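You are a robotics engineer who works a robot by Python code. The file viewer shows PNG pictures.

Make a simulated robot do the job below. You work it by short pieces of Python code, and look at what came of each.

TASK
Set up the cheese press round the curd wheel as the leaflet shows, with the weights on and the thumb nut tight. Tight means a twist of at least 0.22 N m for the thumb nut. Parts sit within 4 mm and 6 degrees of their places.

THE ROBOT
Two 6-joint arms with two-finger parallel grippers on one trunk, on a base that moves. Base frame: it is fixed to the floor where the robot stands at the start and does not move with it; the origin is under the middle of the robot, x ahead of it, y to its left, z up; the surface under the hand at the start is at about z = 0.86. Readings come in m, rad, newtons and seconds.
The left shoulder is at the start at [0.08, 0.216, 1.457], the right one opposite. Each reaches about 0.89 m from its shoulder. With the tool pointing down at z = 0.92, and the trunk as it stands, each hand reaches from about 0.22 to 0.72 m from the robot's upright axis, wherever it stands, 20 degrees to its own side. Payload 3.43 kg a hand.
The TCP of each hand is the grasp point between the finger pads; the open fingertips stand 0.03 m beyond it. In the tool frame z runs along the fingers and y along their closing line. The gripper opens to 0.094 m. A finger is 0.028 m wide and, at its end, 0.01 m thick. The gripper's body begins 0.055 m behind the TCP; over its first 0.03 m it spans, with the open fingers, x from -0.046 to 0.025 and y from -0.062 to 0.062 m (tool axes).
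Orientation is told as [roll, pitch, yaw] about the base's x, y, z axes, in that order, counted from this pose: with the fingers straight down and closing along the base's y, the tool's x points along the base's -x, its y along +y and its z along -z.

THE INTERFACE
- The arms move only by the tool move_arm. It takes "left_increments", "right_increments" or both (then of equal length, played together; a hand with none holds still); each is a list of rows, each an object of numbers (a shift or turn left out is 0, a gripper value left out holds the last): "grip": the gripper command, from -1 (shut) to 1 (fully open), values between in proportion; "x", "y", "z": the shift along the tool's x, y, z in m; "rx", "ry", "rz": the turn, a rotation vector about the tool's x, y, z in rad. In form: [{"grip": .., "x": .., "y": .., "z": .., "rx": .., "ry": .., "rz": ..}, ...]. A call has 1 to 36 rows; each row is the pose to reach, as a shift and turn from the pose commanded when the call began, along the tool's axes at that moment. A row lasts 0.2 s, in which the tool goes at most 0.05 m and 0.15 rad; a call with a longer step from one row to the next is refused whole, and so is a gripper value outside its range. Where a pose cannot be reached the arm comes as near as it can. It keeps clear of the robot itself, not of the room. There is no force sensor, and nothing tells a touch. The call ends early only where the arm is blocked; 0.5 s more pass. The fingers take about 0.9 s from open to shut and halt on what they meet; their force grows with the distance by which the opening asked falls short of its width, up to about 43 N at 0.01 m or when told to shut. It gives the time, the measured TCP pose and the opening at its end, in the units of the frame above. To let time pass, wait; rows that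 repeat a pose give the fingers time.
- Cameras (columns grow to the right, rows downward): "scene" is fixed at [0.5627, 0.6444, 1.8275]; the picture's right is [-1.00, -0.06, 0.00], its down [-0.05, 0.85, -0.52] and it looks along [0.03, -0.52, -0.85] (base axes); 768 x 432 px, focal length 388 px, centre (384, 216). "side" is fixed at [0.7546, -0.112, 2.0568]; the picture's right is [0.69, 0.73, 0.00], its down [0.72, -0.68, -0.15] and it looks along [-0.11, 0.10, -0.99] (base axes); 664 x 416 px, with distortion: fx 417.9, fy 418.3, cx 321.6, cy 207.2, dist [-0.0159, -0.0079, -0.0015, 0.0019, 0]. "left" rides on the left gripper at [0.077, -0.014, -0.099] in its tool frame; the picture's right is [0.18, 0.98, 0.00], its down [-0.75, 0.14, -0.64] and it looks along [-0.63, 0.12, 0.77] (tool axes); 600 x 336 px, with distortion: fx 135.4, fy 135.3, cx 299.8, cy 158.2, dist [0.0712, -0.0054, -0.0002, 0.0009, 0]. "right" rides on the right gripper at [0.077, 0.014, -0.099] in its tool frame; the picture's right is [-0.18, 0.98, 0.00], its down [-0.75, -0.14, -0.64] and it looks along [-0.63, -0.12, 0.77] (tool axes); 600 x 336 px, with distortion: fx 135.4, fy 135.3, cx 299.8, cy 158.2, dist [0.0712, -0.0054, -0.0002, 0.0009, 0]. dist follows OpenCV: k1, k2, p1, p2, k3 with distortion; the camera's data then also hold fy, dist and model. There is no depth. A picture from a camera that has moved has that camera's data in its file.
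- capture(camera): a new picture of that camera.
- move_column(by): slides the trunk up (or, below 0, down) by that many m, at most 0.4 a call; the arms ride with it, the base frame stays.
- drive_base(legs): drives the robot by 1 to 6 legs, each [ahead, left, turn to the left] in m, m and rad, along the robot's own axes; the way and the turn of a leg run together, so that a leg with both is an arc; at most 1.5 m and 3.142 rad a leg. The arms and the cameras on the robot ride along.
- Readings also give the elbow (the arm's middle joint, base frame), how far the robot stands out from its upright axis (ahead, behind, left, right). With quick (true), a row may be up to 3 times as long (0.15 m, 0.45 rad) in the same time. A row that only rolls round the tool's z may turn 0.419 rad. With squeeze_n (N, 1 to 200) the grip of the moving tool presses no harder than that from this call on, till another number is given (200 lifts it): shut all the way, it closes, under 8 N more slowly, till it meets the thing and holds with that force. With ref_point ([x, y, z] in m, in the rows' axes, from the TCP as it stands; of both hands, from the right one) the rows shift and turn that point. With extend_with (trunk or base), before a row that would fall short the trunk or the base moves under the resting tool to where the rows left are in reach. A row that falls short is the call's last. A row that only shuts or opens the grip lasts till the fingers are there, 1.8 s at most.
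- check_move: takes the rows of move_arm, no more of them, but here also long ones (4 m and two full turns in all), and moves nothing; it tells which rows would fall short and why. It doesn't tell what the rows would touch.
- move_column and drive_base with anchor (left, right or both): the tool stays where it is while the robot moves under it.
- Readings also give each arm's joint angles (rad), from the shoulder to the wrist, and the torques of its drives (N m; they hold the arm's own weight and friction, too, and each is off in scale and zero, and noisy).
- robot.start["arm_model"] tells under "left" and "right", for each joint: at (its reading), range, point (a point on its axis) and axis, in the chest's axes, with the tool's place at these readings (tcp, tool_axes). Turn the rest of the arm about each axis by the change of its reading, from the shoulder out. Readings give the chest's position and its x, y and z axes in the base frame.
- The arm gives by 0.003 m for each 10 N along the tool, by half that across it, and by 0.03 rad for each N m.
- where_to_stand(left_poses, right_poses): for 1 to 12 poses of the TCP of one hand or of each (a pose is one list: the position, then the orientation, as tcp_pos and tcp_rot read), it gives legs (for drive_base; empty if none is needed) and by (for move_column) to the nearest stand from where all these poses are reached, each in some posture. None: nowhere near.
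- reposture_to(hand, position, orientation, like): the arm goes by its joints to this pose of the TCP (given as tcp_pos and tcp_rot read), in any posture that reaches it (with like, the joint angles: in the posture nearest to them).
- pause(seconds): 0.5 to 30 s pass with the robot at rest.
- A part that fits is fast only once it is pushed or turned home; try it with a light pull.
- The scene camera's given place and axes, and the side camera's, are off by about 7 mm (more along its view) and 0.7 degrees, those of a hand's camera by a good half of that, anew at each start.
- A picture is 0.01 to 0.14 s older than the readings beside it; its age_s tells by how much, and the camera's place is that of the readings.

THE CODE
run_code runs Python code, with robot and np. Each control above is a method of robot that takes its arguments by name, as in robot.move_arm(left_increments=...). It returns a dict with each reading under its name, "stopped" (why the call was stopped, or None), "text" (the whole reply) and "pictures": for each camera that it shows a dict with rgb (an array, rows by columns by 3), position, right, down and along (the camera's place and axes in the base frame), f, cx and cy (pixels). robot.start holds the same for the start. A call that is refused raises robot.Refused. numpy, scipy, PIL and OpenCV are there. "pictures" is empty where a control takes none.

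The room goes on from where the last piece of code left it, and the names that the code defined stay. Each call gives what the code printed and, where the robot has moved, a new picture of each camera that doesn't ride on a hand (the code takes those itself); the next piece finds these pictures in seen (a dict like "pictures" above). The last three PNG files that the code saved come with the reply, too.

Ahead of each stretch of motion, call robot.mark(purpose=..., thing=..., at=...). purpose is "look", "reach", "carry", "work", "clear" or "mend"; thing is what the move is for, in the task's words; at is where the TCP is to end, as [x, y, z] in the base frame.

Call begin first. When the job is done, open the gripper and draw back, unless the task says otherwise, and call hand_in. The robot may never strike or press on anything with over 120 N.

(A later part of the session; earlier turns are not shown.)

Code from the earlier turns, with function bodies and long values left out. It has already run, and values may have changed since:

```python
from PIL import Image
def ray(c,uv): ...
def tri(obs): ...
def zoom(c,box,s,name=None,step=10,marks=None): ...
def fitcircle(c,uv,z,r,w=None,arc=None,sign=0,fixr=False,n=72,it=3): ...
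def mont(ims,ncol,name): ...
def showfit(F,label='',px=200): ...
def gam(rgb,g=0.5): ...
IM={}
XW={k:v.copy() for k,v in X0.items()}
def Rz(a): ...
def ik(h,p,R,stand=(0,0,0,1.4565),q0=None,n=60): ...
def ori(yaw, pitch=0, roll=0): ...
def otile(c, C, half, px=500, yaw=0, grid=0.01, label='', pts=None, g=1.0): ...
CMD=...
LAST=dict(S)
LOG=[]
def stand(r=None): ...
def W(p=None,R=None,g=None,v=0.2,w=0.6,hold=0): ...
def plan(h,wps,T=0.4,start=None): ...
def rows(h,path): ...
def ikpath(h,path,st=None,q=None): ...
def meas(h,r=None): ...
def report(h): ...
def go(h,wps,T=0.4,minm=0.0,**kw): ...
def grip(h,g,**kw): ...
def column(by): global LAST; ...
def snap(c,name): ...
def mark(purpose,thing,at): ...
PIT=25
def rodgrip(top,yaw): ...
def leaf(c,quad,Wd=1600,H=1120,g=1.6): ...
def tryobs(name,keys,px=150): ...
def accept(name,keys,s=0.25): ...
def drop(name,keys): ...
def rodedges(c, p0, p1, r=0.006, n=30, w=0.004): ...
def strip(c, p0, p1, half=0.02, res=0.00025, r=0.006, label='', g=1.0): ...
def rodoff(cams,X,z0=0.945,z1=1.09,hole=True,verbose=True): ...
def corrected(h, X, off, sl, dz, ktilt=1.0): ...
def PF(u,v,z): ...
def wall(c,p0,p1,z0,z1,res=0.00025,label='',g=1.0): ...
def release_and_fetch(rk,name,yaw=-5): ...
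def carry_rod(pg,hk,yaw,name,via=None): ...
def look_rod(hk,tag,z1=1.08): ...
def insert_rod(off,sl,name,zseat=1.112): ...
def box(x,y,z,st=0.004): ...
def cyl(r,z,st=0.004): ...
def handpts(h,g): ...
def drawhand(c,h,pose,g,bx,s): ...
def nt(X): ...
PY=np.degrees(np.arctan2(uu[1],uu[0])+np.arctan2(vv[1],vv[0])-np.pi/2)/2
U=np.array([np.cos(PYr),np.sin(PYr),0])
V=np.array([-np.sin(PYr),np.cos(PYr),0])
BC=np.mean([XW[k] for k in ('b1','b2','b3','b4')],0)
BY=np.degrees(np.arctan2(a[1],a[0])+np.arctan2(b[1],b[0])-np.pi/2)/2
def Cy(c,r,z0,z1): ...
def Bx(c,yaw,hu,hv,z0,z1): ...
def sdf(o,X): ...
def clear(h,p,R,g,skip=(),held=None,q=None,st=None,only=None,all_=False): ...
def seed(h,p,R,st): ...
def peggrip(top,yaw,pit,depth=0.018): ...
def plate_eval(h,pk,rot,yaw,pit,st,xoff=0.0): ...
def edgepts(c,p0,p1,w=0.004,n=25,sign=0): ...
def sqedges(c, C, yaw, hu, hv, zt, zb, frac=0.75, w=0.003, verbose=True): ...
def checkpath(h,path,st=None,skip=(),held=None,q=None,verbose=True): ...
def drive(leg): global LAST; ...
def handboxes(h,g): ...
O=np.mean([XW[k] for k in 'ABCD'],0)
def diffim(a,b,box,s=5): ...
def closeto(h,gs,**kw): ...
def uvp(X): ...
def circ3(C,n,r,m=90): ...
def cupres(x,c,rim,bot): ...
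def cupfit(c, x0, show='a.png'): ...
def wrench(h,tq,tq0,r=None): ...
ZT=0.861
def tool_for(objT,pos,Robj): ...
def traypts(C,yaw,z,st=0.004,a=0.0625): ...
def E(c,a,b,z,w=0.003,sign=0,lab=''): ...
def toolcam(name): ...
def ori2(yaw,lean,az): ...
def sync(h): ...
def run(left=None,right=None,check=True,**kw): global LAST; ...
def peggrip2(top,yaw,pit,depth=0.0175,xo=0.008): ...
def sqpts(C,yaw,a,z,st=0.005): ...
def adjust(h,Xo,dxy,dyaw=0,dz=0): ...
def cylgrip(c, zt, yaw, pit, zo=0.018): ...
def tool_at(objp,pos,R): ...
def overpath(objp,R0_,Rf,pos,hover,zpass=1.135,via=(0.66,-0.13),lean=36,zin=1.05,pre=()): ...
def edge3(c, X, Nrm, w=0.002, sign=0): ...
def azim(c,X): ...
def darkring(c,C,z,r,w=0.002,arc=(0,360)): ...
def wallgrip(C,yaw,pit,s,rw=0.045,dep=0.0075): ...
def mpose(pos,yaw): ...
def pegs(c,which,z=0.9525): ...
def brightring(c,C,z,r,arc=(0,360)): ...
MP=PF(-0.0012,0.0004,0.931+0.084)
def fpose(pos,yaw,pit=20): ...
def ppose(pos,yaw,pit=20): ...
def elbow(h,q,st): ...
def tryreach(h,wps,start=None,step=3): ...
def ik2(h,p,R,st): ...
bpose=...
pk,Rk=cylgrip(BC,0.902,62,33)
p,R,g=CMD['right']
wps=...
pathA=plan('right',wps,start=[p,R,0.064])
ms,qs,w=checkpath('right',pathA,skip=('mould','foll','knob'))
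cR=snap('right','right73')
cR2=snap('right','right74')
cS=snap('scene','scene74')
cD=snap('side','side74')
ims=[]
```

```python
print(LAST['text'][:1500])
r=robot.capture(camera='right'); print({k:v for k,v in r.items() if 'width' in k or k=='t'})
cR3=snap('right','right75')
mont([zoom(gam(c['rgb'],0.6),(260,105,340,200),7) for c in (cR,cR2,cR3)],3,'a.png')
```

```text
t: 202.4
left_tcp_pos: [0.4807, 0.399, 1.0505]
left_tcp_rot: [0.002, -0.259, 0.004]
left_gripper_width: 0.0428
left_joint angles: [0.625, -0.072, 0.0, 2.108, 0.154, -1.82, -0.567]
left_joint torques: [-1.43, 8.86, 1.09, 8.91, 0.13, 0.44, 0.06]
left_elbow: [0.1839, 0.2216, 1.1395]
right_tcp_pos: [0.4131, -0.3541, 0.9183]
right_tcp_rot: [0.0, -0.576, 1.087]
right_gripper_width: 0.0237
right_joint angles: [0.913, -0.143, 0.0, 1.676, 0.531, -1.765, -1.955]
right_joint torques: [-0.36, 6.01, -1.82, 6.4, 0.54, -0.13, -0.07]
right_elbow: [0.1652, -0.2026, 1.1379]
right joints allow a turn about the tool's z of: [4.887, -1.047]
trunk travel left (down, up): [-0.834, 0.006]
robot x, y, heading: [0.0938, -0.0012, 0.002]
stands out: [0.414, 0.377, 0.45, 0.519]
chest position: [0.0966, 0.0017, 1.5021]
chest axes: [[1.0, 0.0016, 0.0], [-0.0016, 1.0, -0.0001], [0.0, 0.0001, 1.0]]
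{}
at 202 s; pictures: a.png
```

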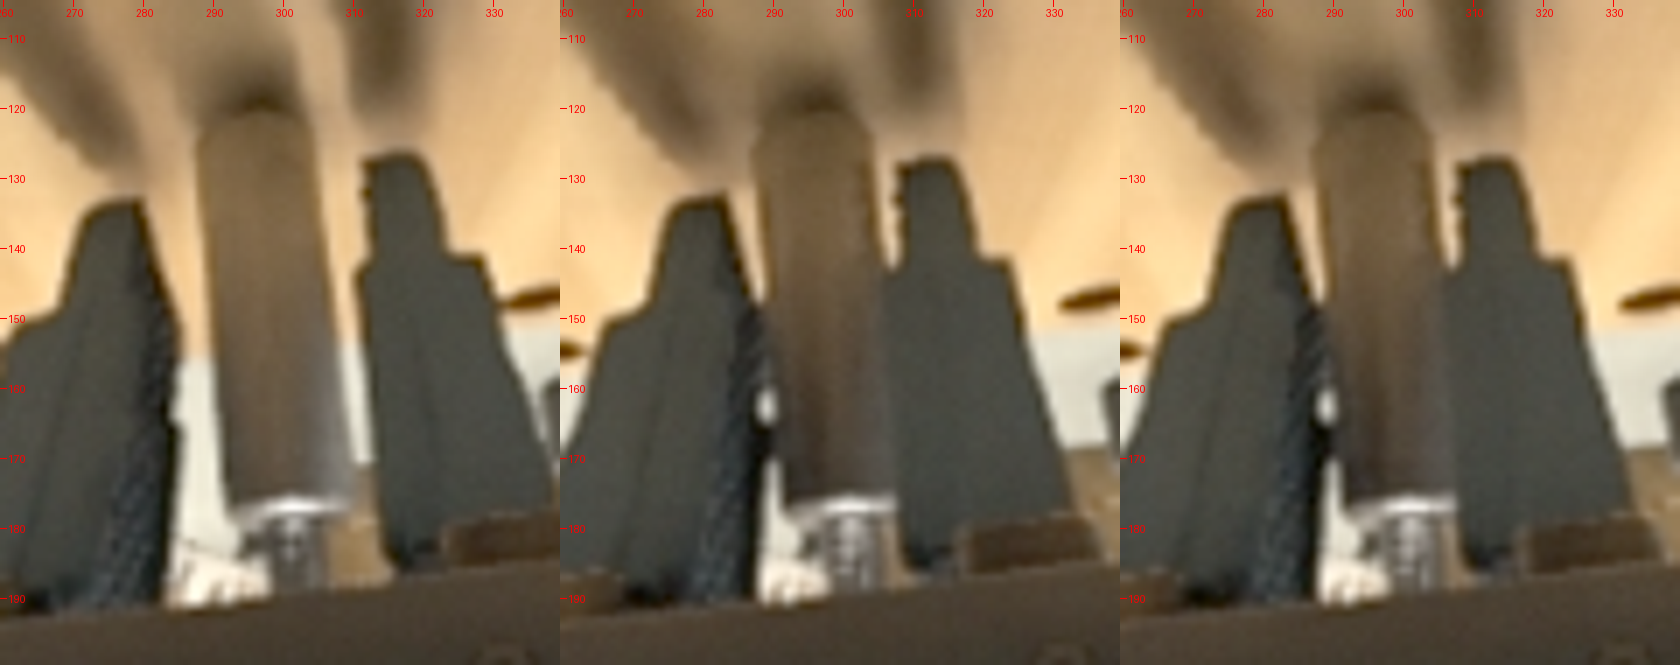

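```python
LAST=robot.pause(seconds=0.5); report('right')
cR3=snap('right','right75')
mont([zoom(gam(c['rgb'],0.6),(260,105,340,200),7) for c in (cR2,cR3)],2,'a.png')
print([(h,round(c[2],4),r[h+'_gripper_width'],r['t']) for h,c,r in LOG if h=='right' and r['t']<70])
```

```text
right t=202.9 tcp [ 0.4132 -0.3534  0.918 ] err mm [0.4 0.7 0.9] mrad [ 0.1 -0.8  4.4] w 0.0237 tq [-0.39, 6.24, -1.77, 6.47, 0.49, -0.13, -0.04] chest z 1.5021
[('right', np.float64(0.028), 0.0285, 3.8), ('right', np.float64(0.026), 0.0266, 5.2), ('right', 0.0, 0.0113, 6.6), ('right', np.float64(0.0), 0.0113, 10.1), ('right', np.float64(0.0), 0.0113, 11.6), ('right', np.float64(0.0), 0.0113, 13.5), ('right', np.float64(0.0), 0.0113, 14.5), ('right', np.float64(0.0), 0.0113, 15.6), ('right', 0.026, 0.0266, 16.7), ('right', np.float64(0.026), 0.0266, 20.4), ('right', 0.0, 0.0114, 21.1), ('right', np.float64(0.0), 0.0114, 25.3), ('right', np.float64(0.0), 0.0114, 26.8), ('right', np.float64(0.0), 0.0114, 28.4), ('right', np.float64(0.0), 0.0114, 29.5), ('right', 0.026, 0.0264, 30.5), ('right', np.float64(0.026), 0.0264, 34.8), ('right', 0.0, 0.0114, 35.5), ('right', np.float64(0.0), 0.0114, 38.9), ('right', np.float64(0.0), 0.0114, 40.4), ('right', np.float64(0.0), 0.0114, 41.9), ('right', np.float64(0.0), 0.0114, 43.1), ('right', 0.026, 0.0265, 44.2), ('right', np.float64(0.026), 0.0265, 47.6), ('right', 0.0, 0.0115, 48.3), ('right', np.float64(0.0), 0.0114, 52.2), ('right', np.float64(0.0), 0.0114, 53.9), ('right', np.float64(0.0), 0.0114, 55.4), ('right', np.float64(0.0), 0.0114, 56.7), ('right', 0.026, 0.0264, 57.8), ('right', np.float64(0.03), 0.0303, 61.1)]
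at 203 s; pictures: scene, side, a.png
```

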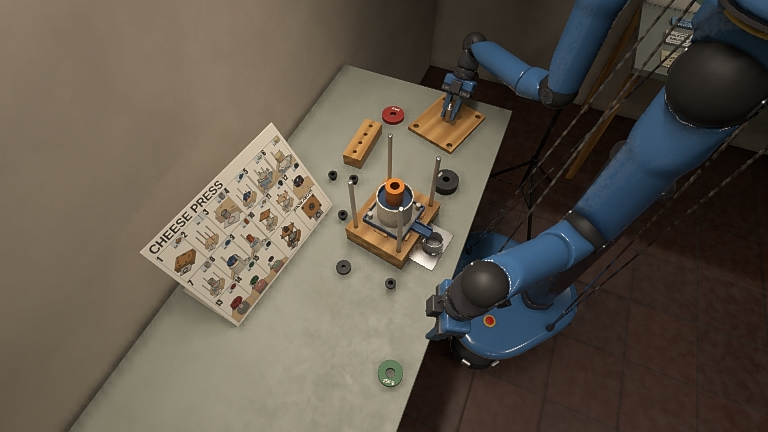

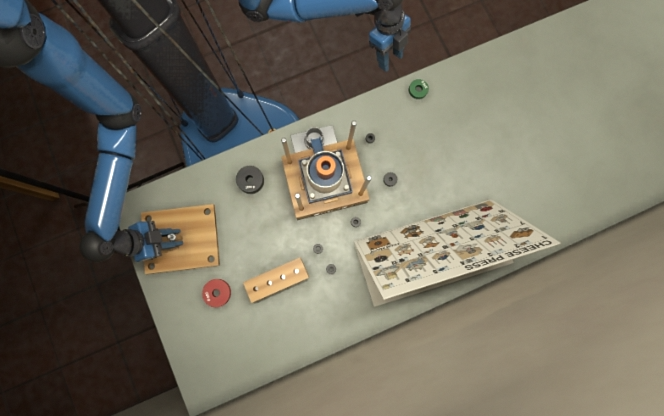

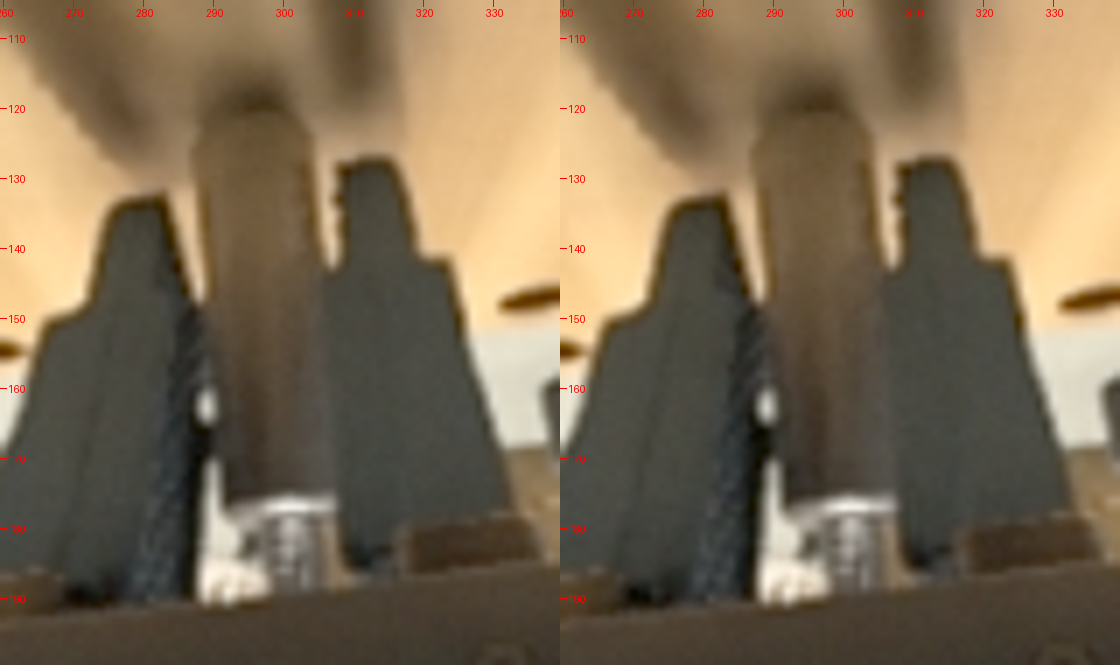

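```python
p,R=IM['right75']['tool']
def toolpt(c,uv,axis,val,tool):
    p,R=tool; o=R.T@(c['position']-p); d=R.T@ray(c,uv)[0]; return o+d*(val-o[axis])/d[axis]
for nm,uv in (('R tip in',(308,127.5)),('R tip out',(315.5,127)),('R step in',(306,142.5)),('R step root',(308.3,142)),('R step out',(323.5,141.5)),('L tip in',(283,132.5)),('L step out',(266,150))):
    print(nm,np.round(toolpt(cR3,uv,0,0.014,(p,R))*1e3,1))
for nm,uv in (('L far tip',(289.3,149)),('L far root',(287.5,164)),('L far step',(290,166.5))):
    print(nm,np.round(toolpt(cR3,uv,0,-0.014,(p,R))*1e3,1))
print('shoulder in tool',R.T@(np.r_[BC[:2],0.9355]-p),'PIT',PIT)
```

```text
R tip in [14.  13.2 28.6]
R tip out [14.  20.8 27. ]
R step in [14.  10.2  1.4]
R step root [14.  12.3  1.6]
R step out [14.  25.2 -1.2]
L tip in [ 14.  -13.2  26.8]
L step out [ 14.  -26.1  -0.8]
L far tip [-14.  -13.7  35.8]
L far root [-14.  -13.9   8.4]
L far step [-14.  -10.9   4. ]
shoulder in tool [-0.0187 -0.0002 -0.0091] PIT 25
at 203 s; pictures: none, as the robot has not moved
```

```python
st=stand()
for pit,y1,y2,vx in ((33,40,30,0.63),(35,40,30,0.63),(37,40,30,0.63),(35,35,25,0.65)):
    yaw=62
    p0,R0_=cylgrip(BC,0.922,yaw,pit); q0,m0=ik2('right',p0,R0_,st)
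    boT=R0_.T@(np.r_[BC[:2],ZT]-p0)
    bp=(box((-0.09,0.09),(-0.105,0.105),(0,0.0126),0.006)@Rz(np.radians(BY)).T+np.r_[BC[:2],ZT]-p0)@R0_
    wps=[W(*bpose([BC[0]+0.015,BC[1]-0.004,ZT+0.045],yaw-1),v=0.1),W(*bpose([0.57,-0.32,1.02],y1),v=0.18),W(*bpose([vx,-0.21,1.135],y2),v=0.18),W(*bpose([0.61,-0.05,1.135],50),v=0.18),W(*bpose(np.r_[O[:2],1.135],yaw+7.2),v=0.16)]
    pathB=plan('right',wps,start=[p0,R0_,0.018]); print(pit,yaw,y1,y2,np.round(R0_.T@(np.r_[BC[:2],0.9355]-p0),4),end=' ')
    ms,qs,w=checkpath('right',pathB,skip=('board','spindle','table'),held=bp,q=q0)
    print(np.round(ms,2),tryreach('right',[W(p0,R0_)]+wps,step=2)[:300])
```

```text
33 62 40 30 [-0.0074 -0.      0.0067] right 23 rows; ik margin 0.04 at 14; held-postB 17@16 held-postA 17@22 held-postD 17@21 held-postC 17@20 held-red 29@1 held-rack 56@4 postB 60@18
[0.18 0.15 0.11 0.1  0.12 0.14 0.15 0.16 0.16 0.14 0.12 0.09 0.06 0.04 0.04 0.04 0.05 0.05 0.06 0.06 0.07 0.07 0.08] every row is in reach
35 62 40 30 [-0.0077 -0.      0.0069] right 23 rows; ik margin 0.07 at 14; held-postB 17@15 held-postC 17@20 held-postA 17@21 held-postD 17@21 held-red 29@1 held-rack 56@4 postB 60@17
[0.17 0.14 0.11 0.1  0.12 0.14 0.16 0.18 0.18 0.17 0.15 0.13 0.1  0.08 0.07 0.08 0.08 0.09 0.09 0.1  0.1  0.11 0.11] every row is in reach
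37 62 40 30 [-0.0081  0.      0.0072] right 23 rows; ik margin 0.10 at 3; held-postB 17@16 held-postC 17@20 held-postA 17@22 held-postD 17@21 held-red 29@1 held-rack 56@4 postB 60@17
[0.16 0.13 0.1  0.1  0.12 0.15 0.17 0.2  0.2  0.2  0.18 0.16 0.13 0.11 0.11 0.11 0.12 0.12 0.13 0.13 0.14 0.14 0.14] every row is in reach
35 62 35 25 [-0.0077 -0.      0.0069] right 23 rows; ik margin 0.09 at 17; held-postB 17@15 held-postC 17@20 held-postA 17@21 held-postD 17@21 held-red 29@1 held-rack 58@4 postB 60@17
[0.17 0.14 0.11 0.11 0.14 0.17 0.2  0.22 0.23 0.21 0.19 0.17 0.14 0.11 0.1  0.09 0.09 0.09 0.09 0.1  0.1  0.11 0.11] every row is in reach
at 203 s; pictures: scene, side
```

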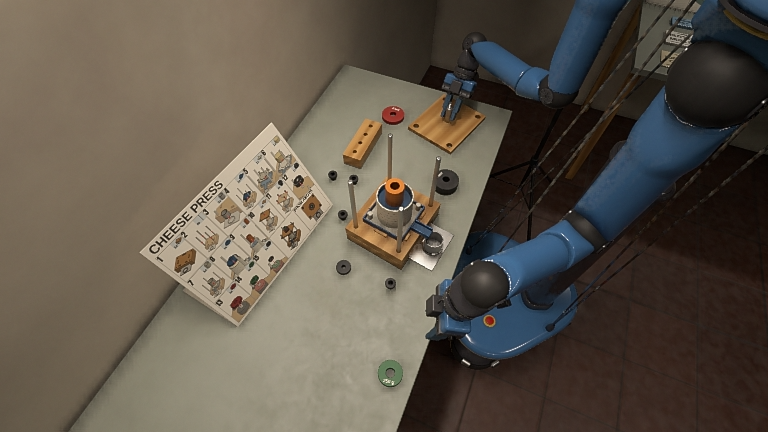

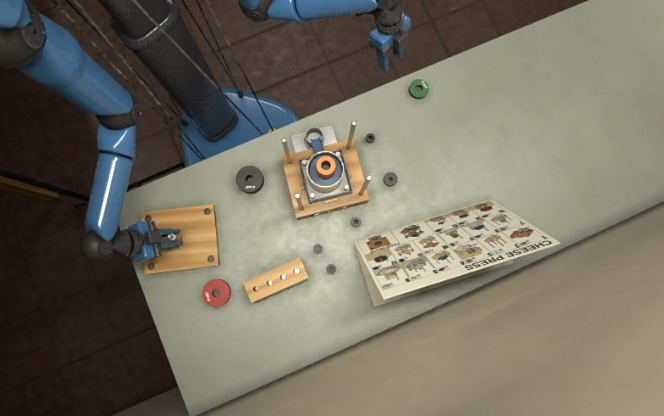

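```python
pit=35; pk,Rk=cylgrip(BC,0.9215,62,35); pk=pk+[-0.0008,-0.0006,0]
mark('mend','top board',pk)
grip('right',0.03)
go('right',[W(pk,Rk,v=0.06)],T=0.2)
closeto('right',[0.021,0.0])
cR2=snap('right','right76'); cS=snap('scene','scene76'); cD=snap('side','side76')
mont([zoom(gam(cR2['rgb'],0.6),(260,105,340,200),7),Image.fromarray(cR2['rgb']).resize((900,504),Image.BICUBIC)],2,'a.png')
for c in (cS,cD):
    for k in ('b1','b2','b3','b4'):
        F=fitcircle(c,XW[k],0.8736,0.0097,w=0.003,sign=1); print(k,F['C'][:2],np.round((F['C']-XW[k])[:2]*1e3,1),round(F['r']*1e3,1),round(F['rms']*1e3,2))
```

```text
right t=203.7 tcp [ 0.4131 -0.3533  0.9175] err mm [0.3 0.9 0.4] mrad [ 0.9 -0.   4.4] w 0.0296 tq [0.06, 6.35, -1.69, 6.71, 0.58, -0.19, -0.04] chest z 1.5021
right t=204.8 tcp [ 0.413  -0.3553  0.9357] err mm [ 0.4 -0.7 -0.5] mrad [-3.  -4.5  2.8] w 0.0296 tq [-0.44, 6.16, -2.0, 6.98, 0.65, -0.28, 0.0] chest z 1.5021
right t=205.7 tcp [ 0.4126 -0.3548  0.9351] err mm [-0.  -0.1 -1.1] mrad [-0.5 -2.5  3.7] w 0.0191 tq [-0.12, 7.22, -1.81, 6.17, 0.61, 0.0, 0.03] chest z 1.5021
b1 [ 0.5241 -0.3175] [ 0.7 -0.6] 9.4 0.19
b2 [ 0.4226 -0.4535] [0.  0.5] 10.4 0.5
b3 [ 0.3139 -0.3727] [1. 0.] 9.3 0.27
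b4 [ 0.4149 -0.2364] [ 0.8 -0.3] 9.7 0.32
b1 [ 0.5238 -0.3174] [ 0.4 -0.4] 10.0 0.21
b2 [ 0.423  -0.4541] [ 0.4 -0.2] 10.1 0.13
b3 [ 0.3137 -0.3732] [ 0.7 -0.5] 9.8 0.19
b4 [ 0.4146 -0.2364] [ 0.4 -0.3] 9.9 0.18
at 206 s; pictures: scene, side, a.png
```

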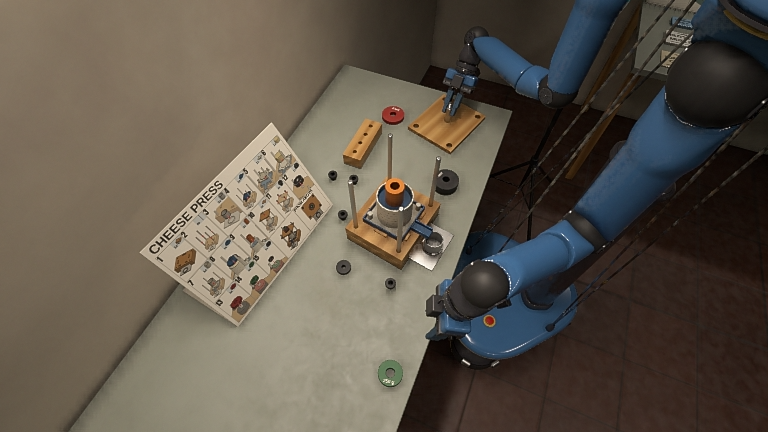

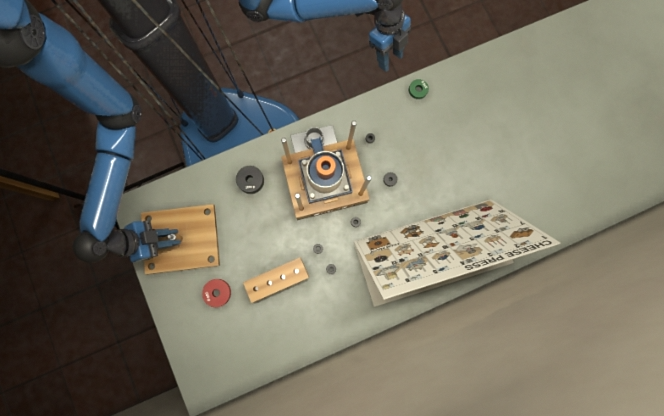

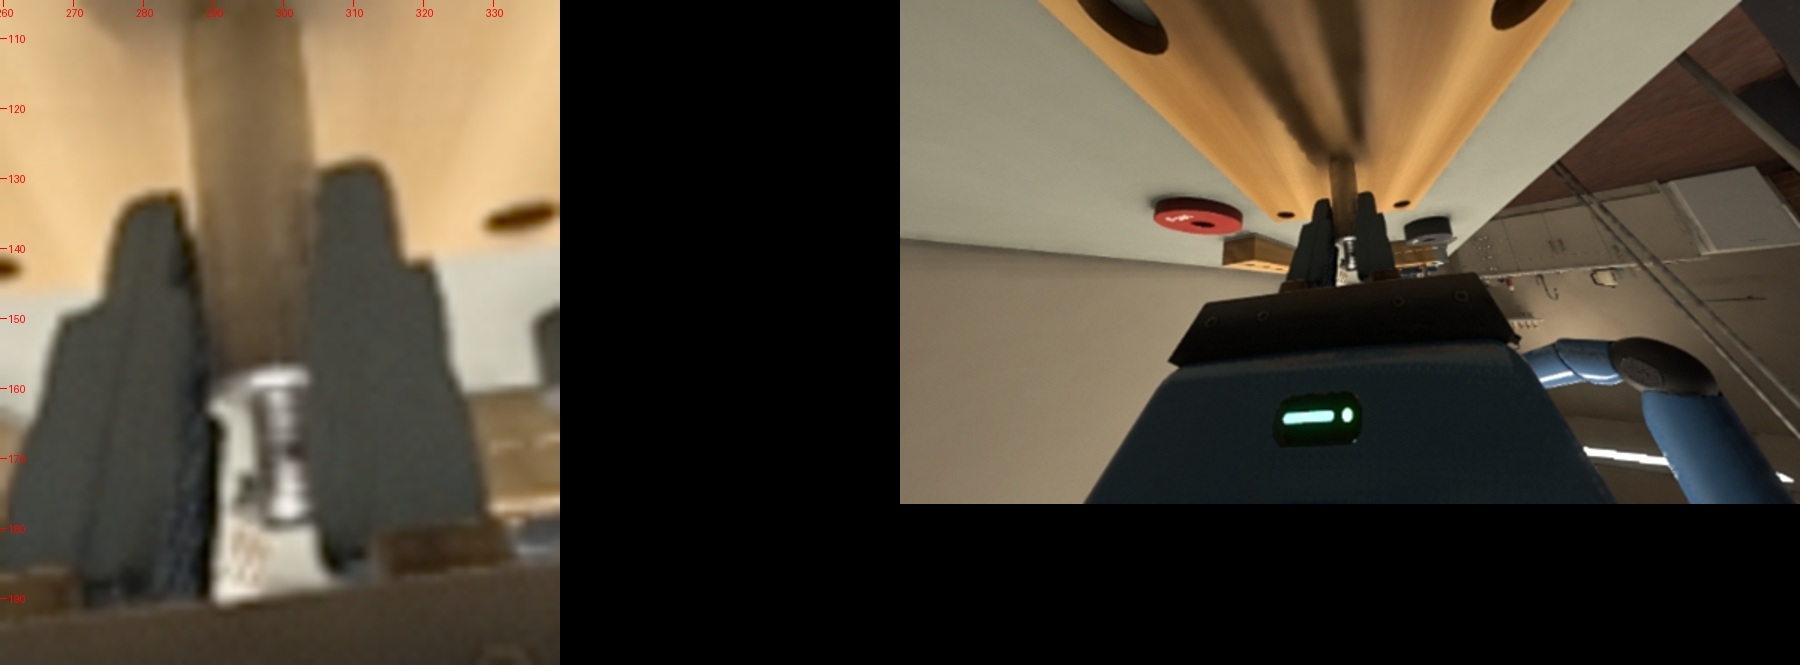

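```python
p76,R76=IM['right76']['tool']
B0=np.r_[BC[:2]+[0.0005,-0.0003],ZT]
boT=R76.T@(B0-p76)
HOL={k:R76.T@(XW[k]+[0.0005,-0.0003,0]-p76) for k in ('b1','b2','b3','b4')}
bp=(box((-0.09,0.09),(-0.105,0.105),(0,0.0126),0.006)@Rz(np.radians(BY)).T+B0-p76)@R76
p,R,g=CMD['right']
mark('carry','top board',bpose(np.r_[O[:2],1.056],69.2)[0])
go('right',[W(p+[0,0,0.012],v=0.05),W(p+[0.012,-0.003,0.045],v=0.08)],T=0.4)
cR3=snap('right','right77'); cS=snap('scene','scene77'); cD=snap('side','side77')
a=np.asarray(cR2['rgb']).astype(float); b=np.asarray(cR3['rgb']).astype(float)
Image.fromarray(np.r_[gam(cR2['rgb'],0.8)[:190],gam(cR3['rgb'],0.8)[:190]]).resize((1800,1140),Image.BICUBIC).save('a.png')
p,R=IM['right77']['tool']
for c in (cS,cD):
    for k in HOL:
        X=p+R@HOL[k]; F=fitcircle(c,X,X[2],0.0097,w=0.004); print(k,np.round(X,4),np.round((F['C']-X)[:2]*1e3,1),round(F['r']*1e3,1),round(F['rms']*1e3,2))
```

```text
right t=207.4 tcp [ 0.4251 -0.3583  0.9814] err mm [ 0.5 -0.7  0.2] mrad [-4.9 -1.6  3.3] w 0.019 tq [-0.17, 9.37, -1.63, 8.8, 1.38, -0.36, 0.02] chest z 1.5032
b1 [ 0.5366 -0.3209  0.9195] [0.8 1. ] 9.7 0.18
b2 [ 0.4357 -0.4578  0.92  ] [-2.7  2.8] 13.4 0.79
b3 [ 0.3261 -0.3765  0.9197] [1.1 1.7] 9.2 0.14
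b4 [ 0.4273 -0.24    0.9192] [0.9 1.5] 9.6 0.12
b1 [ 0.5366 -0.3209  0.9195] [1.1 0.5] 9.6 0.12
b2 [ 0.4357 -0.4578  0.92  ] [0.4 0.8] 9.7 0.11
b3 [ 0.3261 -0.3765  0.9197] [0.8 0.6] 9.6 0.28
b4 [ 0.4273 -0.24    0.9192] [0.6 0.4] 9.7 0.13
at 207 s; pictures: scene, side, a.png
```

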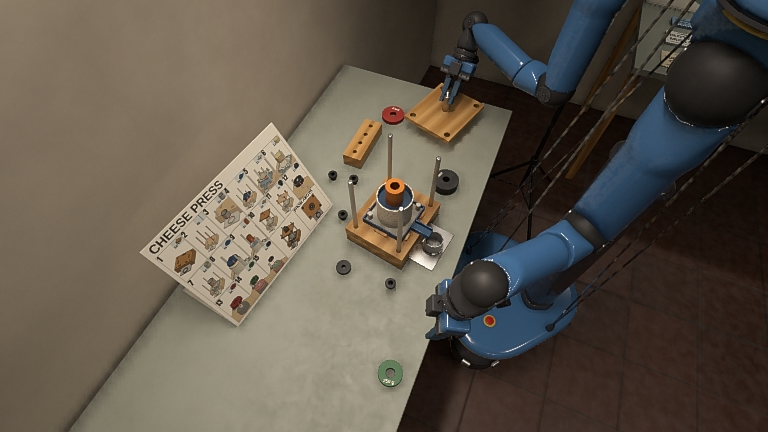

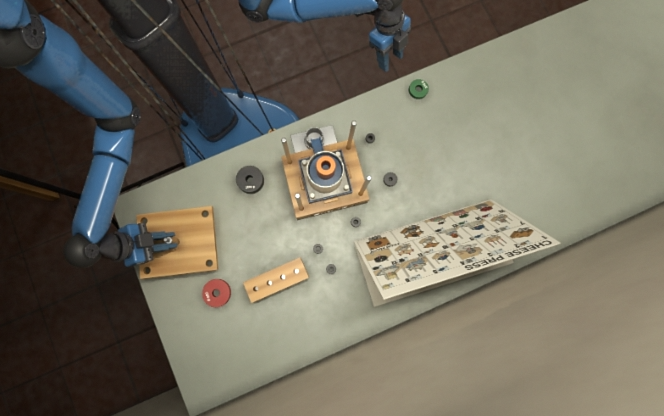

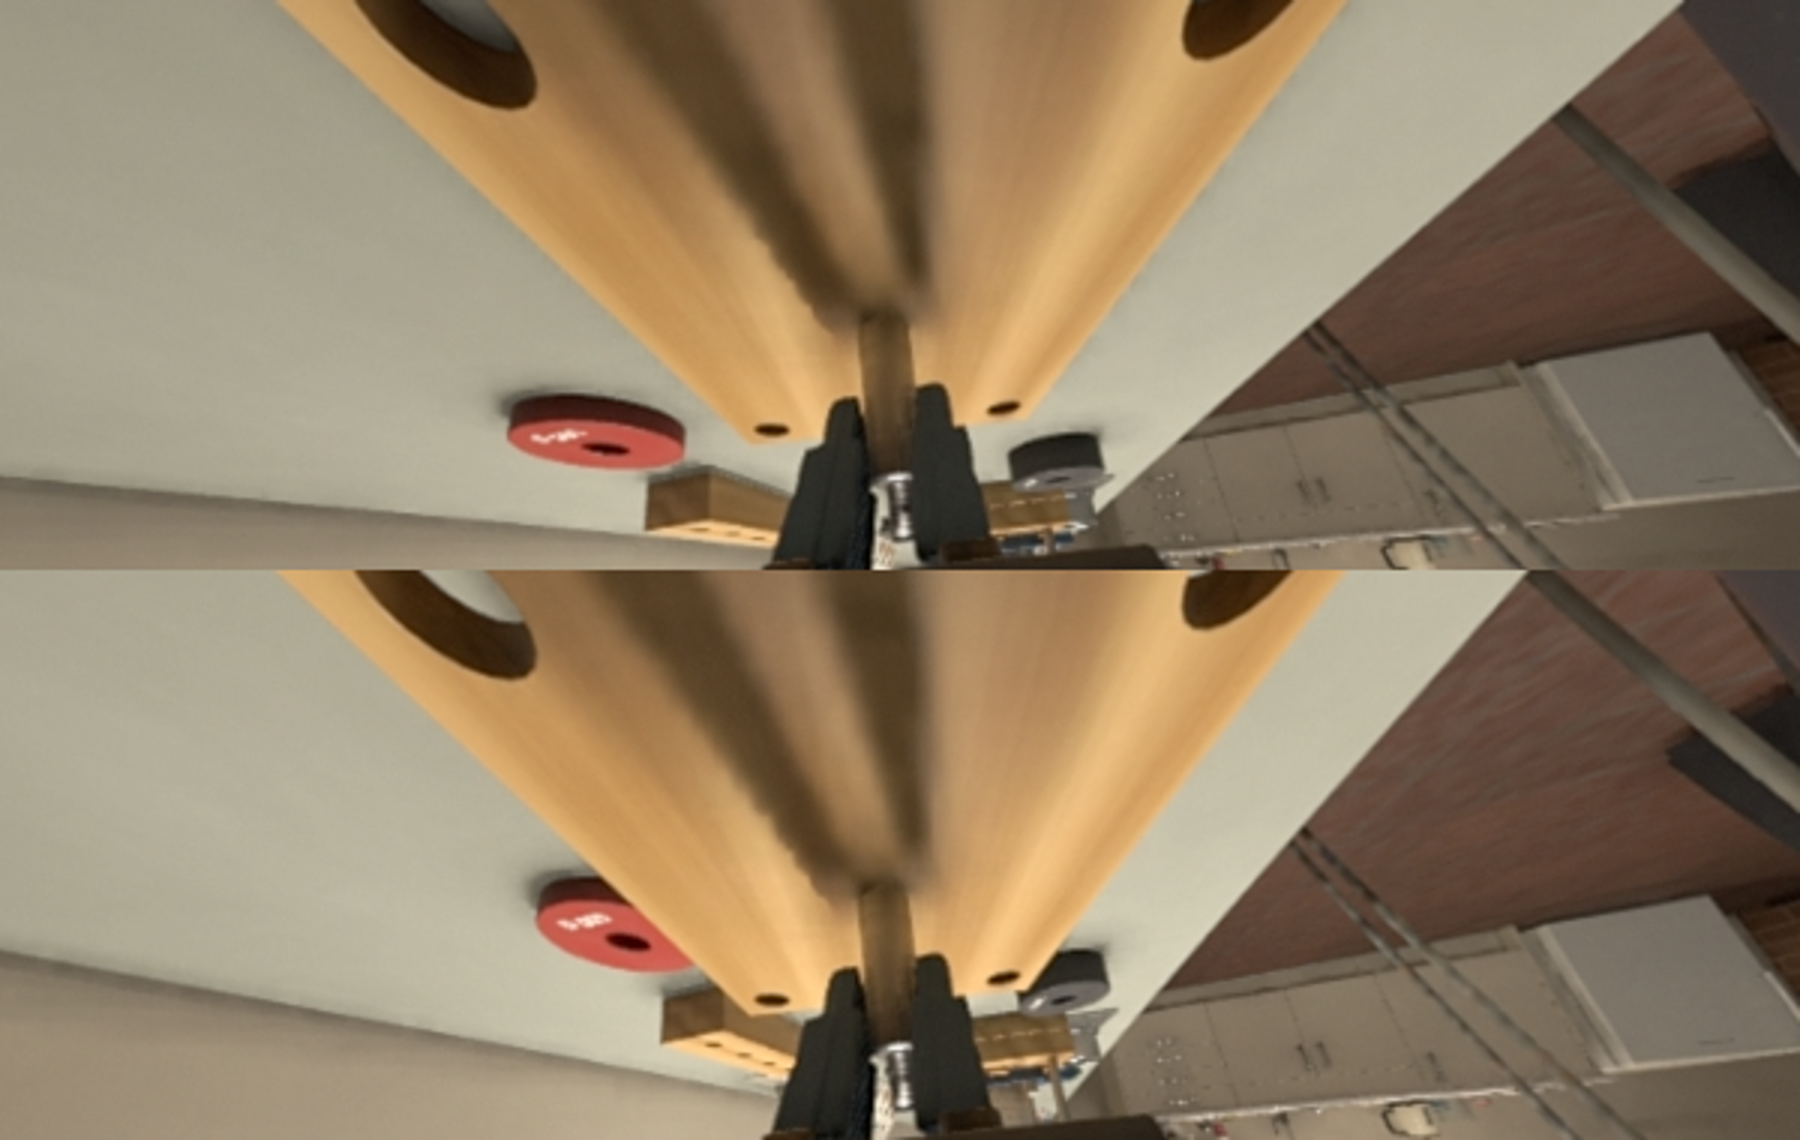

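```python
PT={}
for k in 'ABCD':
    obs=[]
    for c in (cS,cD):
        F=fitcircle(c,XW[k],1.118,0.0052,w=0.003,sign=-1); obs.append((c,F['uv'])); 
    X,res=tri(obs); PT[k]=X; print(k,np.round(X,4),uvp(X),res)
Rf=Rz(np.radians(PY-BY))@Rk
wps=[W(*bpose([0.57,-0.32,1.02],38),v=0.16,w=0.45),W(*bpose([0.645,-0.21,1.136],28),v=0.16),W(*bpose([0.615,-0.05,1.136],49),v=0.16,w=0.45),W(tool_at(boT,np.r_[O[:2],1.136],Rf),Rf,v=0.13,w=0.4),W(tool_at(boT,np.r_[O[:2],1.126],Rf),v=0.04)]
pathB=plan('right',wps,T=0.6)
ms,qs,w=checkpath('right',pathB,skip=('board','spindle','table'),held=bp); print(np.round(ms,2))
assert ms.min()>0.03
run(right=pathB)
cR=snap('right','right78'); cS=snap('scene','scene78'); cD=snap('side','side78')
Image.fromarray(gam(cR['rgb'],0.8)[:200]).resize((1800,600),Image.BICUBIC).save('a.png')
p,R=IM['right78']['tool']; print('board',uvp(p+R@boT),(p+R@boT)[2],R@R76[2])
HP=dict(b1='A',b2='B',b3='C',b4='D'); ims=[]
for c in (cS,cD):
    for k in HOL:
        X=p+R@HOL[k]; ims.append(otile(c,X,0.022,330,PY,0.005,k+HP[k],pts=circ3(X,[0,0,1],0.0097,30)))
mont(ims,4,'b.png')
```

```text
A [0.6821 0.1117 1.1182] [68.  84.6] [array([-0.2,  0. ]), array([-0.1, -0.1])]
B [ 0.5991 -0.0364  1.1171] [ 68.  -85.2] [array([-0.2,  0.1]), array([-0.2, -0.2])]
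C [0.4807 0.0303 1.1164] [-67.9 -85. ] [array([-0.2,  0. ]), array([-0.1, -0.1])]
D [0.564  0.1781 1.1179] [-67.5  84.8] [array([-0.2,  0. ]), array([-0.1, -0.1])]
right 26 rows; ik margin 0.08 at 0; held-postA 8@25 held-postB 8@25 held-postD 8@25 held-postC 8@25 held-red 41@0 held-rack 57@2 postB 60@18
[0.08 0.1  0.12 0.14 0.17 0.19 0.2  0.21 0.2  0.18 0.16 0.14 0.12 0.1  0.1  0.1  0.1  0.1  0.1  0.1  0.11 0.11 0.12 0.13 0.14 0.14]
right t=213.5 tcp [0.5751 0.0594 1.202 ] err mm [-1.6 -1.   1.7] mrad [-0.9 -2.4  1.6] w 0.019 tq [-0.41, 18.14, -1.69, 8.85, 0.68, 1.33, 0.02] chest z 1.5038
board [-1.1 -2.3] 1.1274380096344536 [-0.0005  0.0007  1.    ]
at 214 s; pictures: scene, side, a.png, b.png
```

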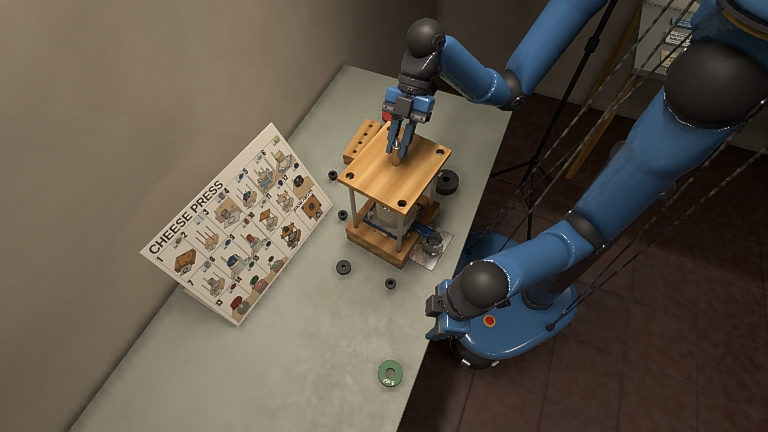

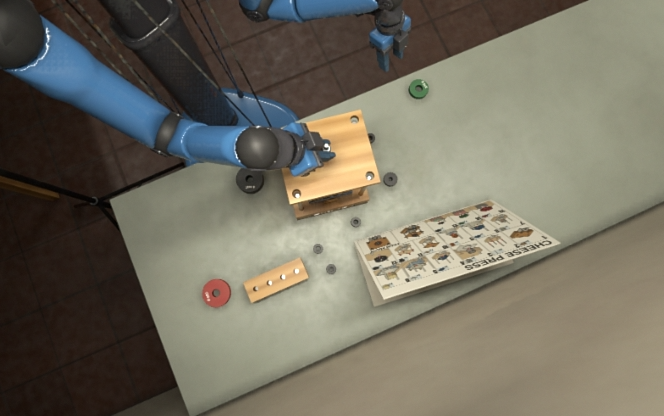

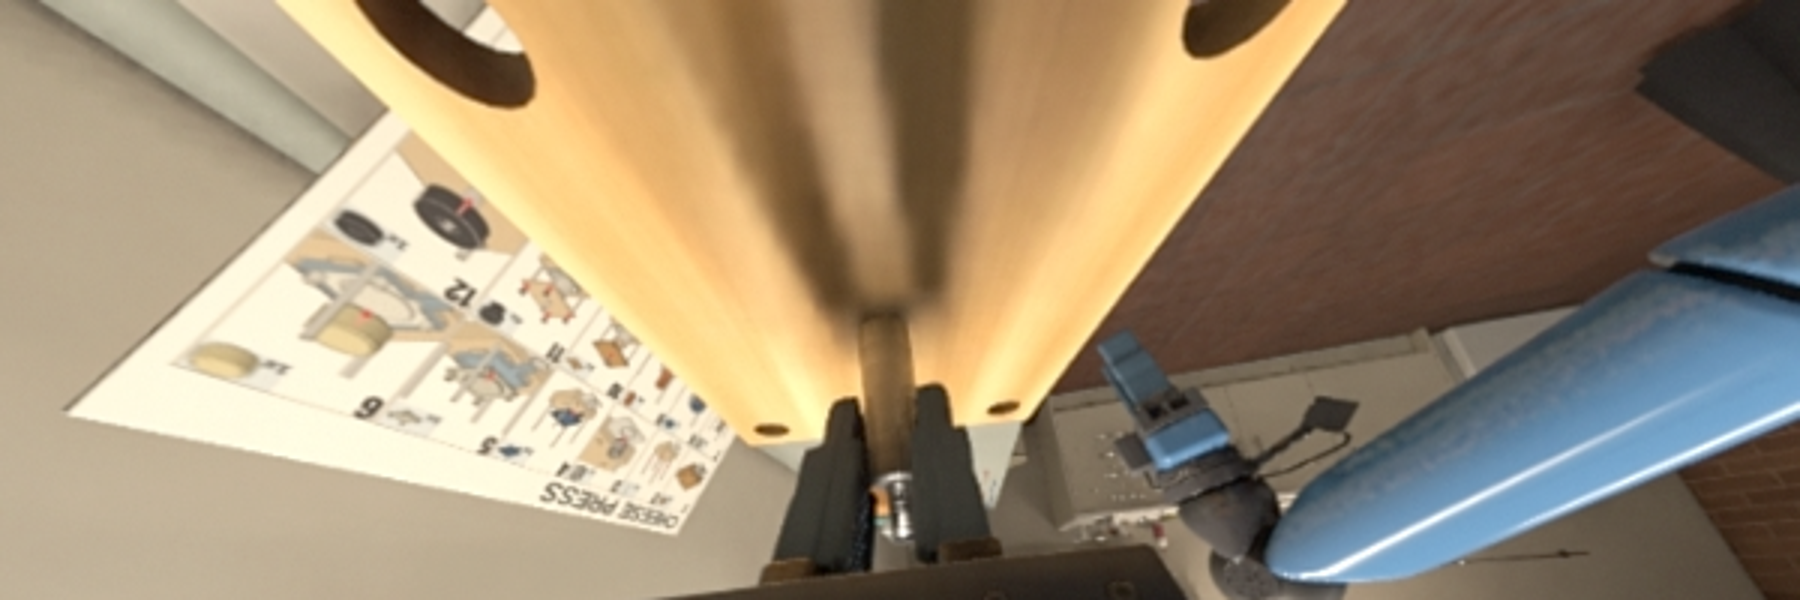

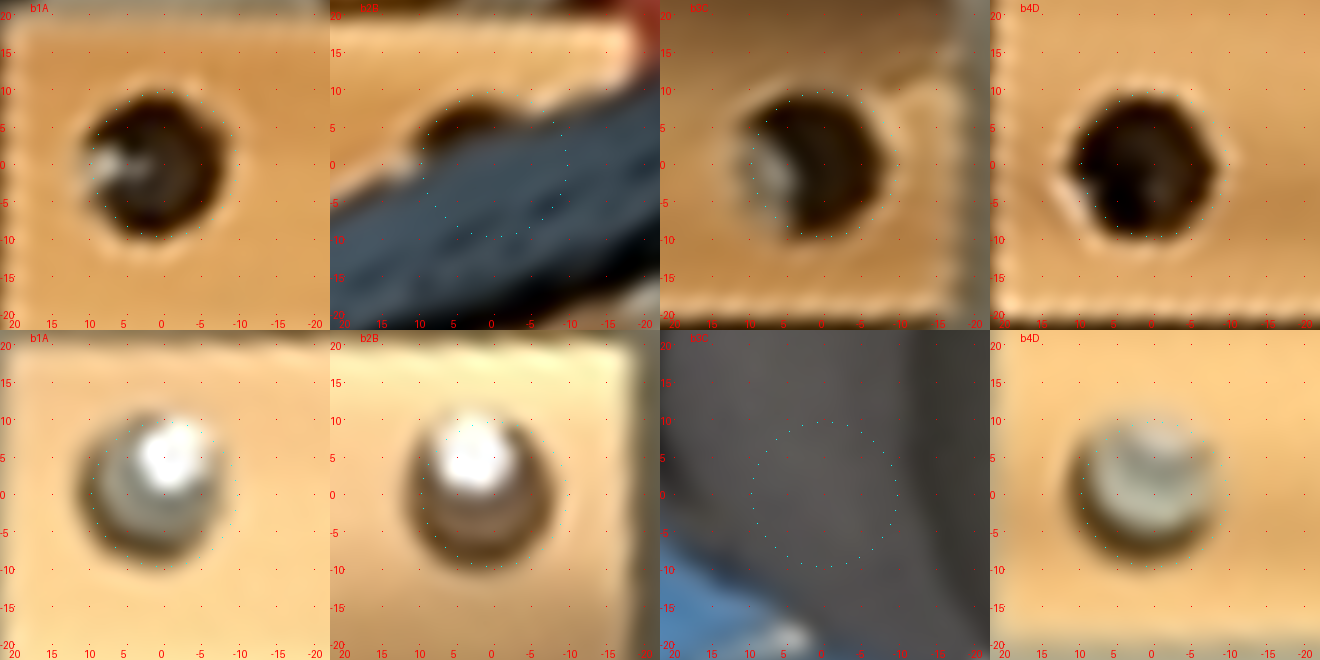

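```python
NOM=dict(A=(68,85),B=(68,-85),C=(-68,-85),D=(-68,85))
def boardfit(obs,z,verbose=True,off=(0,0)):
    A=[];b=[]
    for c,k,arc in obs:
        X=PF(NOM[k][0]*1e-3+off[0],NOM[k][1]*1e-3+off[1],z); F=fitcircle(c,X,z,0.0097,w=0.003,sign=1,fixr=True,arc=arc); d=uvp(F['C'])-NOM[k]
        if verbose: print(k,d,round(F['rms']*1e3,2))
        u,v=NOM[k]; A+=[[1,0,-v],[0,1,u]]; b+=list(d)
    x=np.linalg.lstsq(np.array(A,float),np.array(b),rcond=None)[0]; print('centre u %.2f v %.2f yaw %.2f deg'%(x[0],x[1],np.degrees(x[2]))); return x
zt=(p+R@boT)[2]+0.0126
boardfit([(cS,k,None) for k in 'ACD'],zt); boardfit([(cD,k,(30,270)) for k in 'ABD'],zt)
```

```text
A [-1.3 -0.6] 0.25
C [-1.6  0. ] 0.25
D [-1.5 -0.3] 0.19
centre u -1.52 v -0.35 yaw -0.12 deg
A [-0.6 -0.4] 0.17
B [-1.2 -0.3] 0.2
D [-0.6 -0.7] 0.15
centre u -0.83 v -0.44 yaw -0.07 deg
at 214 s; pictures: none, as the robot has not moved
```

```python
tq0=LAST['right_joint torques']
p1,R1=adjust('right',np.r_[O[:2],1.127],0.0013*U+0.0002*V,0.1,-0.004)
go('right',[W(p1,R1,v=0.02),W(p1+[0,0,-0.012],v=0.025),W(p1+[0,0,-0.0625],v=0.05)],T=0.3)
print(wrench('right',LAST['right_joint torques'],tq0))
cR=snap('right','right79'); cS=snap('scene','scene79'); cD=snap('side','side79')
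Image.fromarray(gam(cR['rgb'],0.8)[:200]).resize((1800,600),Image.BICUBIC).save('a.png')
p,R=IM['right79']['tool']; print('board',uvp(p+R@boT),(p+R@boT)[2],R@R76[2])
ims=[]
for c in (cS,cD,cR):
    for k in HOL:
        X=p+R@HOL[k]; X=np.r_[XW[HP[k]][:2],X[2]]; ims.append(otile(c,X,0.022,330,PY,0.005,k+HP[k],pts=circ3(X,[0,0,1],0.0097,30)))
mont(ims,4,'b.png')
```

```text
right t=216.2 tcp [0.5771 0.0593 1.1352] err mm [-0.8 -0.6  1.3] mrad [-1.1 -3.  -0.5] w 0.019 tq [-0.5, 16.26, -1.49, 9.15, 0.86, 1.46, 0.01] chest z 1.5038
(array([5.0972, 2.2404, 2.2405]), array([-0.8372,  0.9772,  0.4156]))
board [ 1.2 -1.1] 1.060718491880614 [-0.0004  0.0007  1.    ]
at 216 s; pictures: scene, side, a.png, b.png
```

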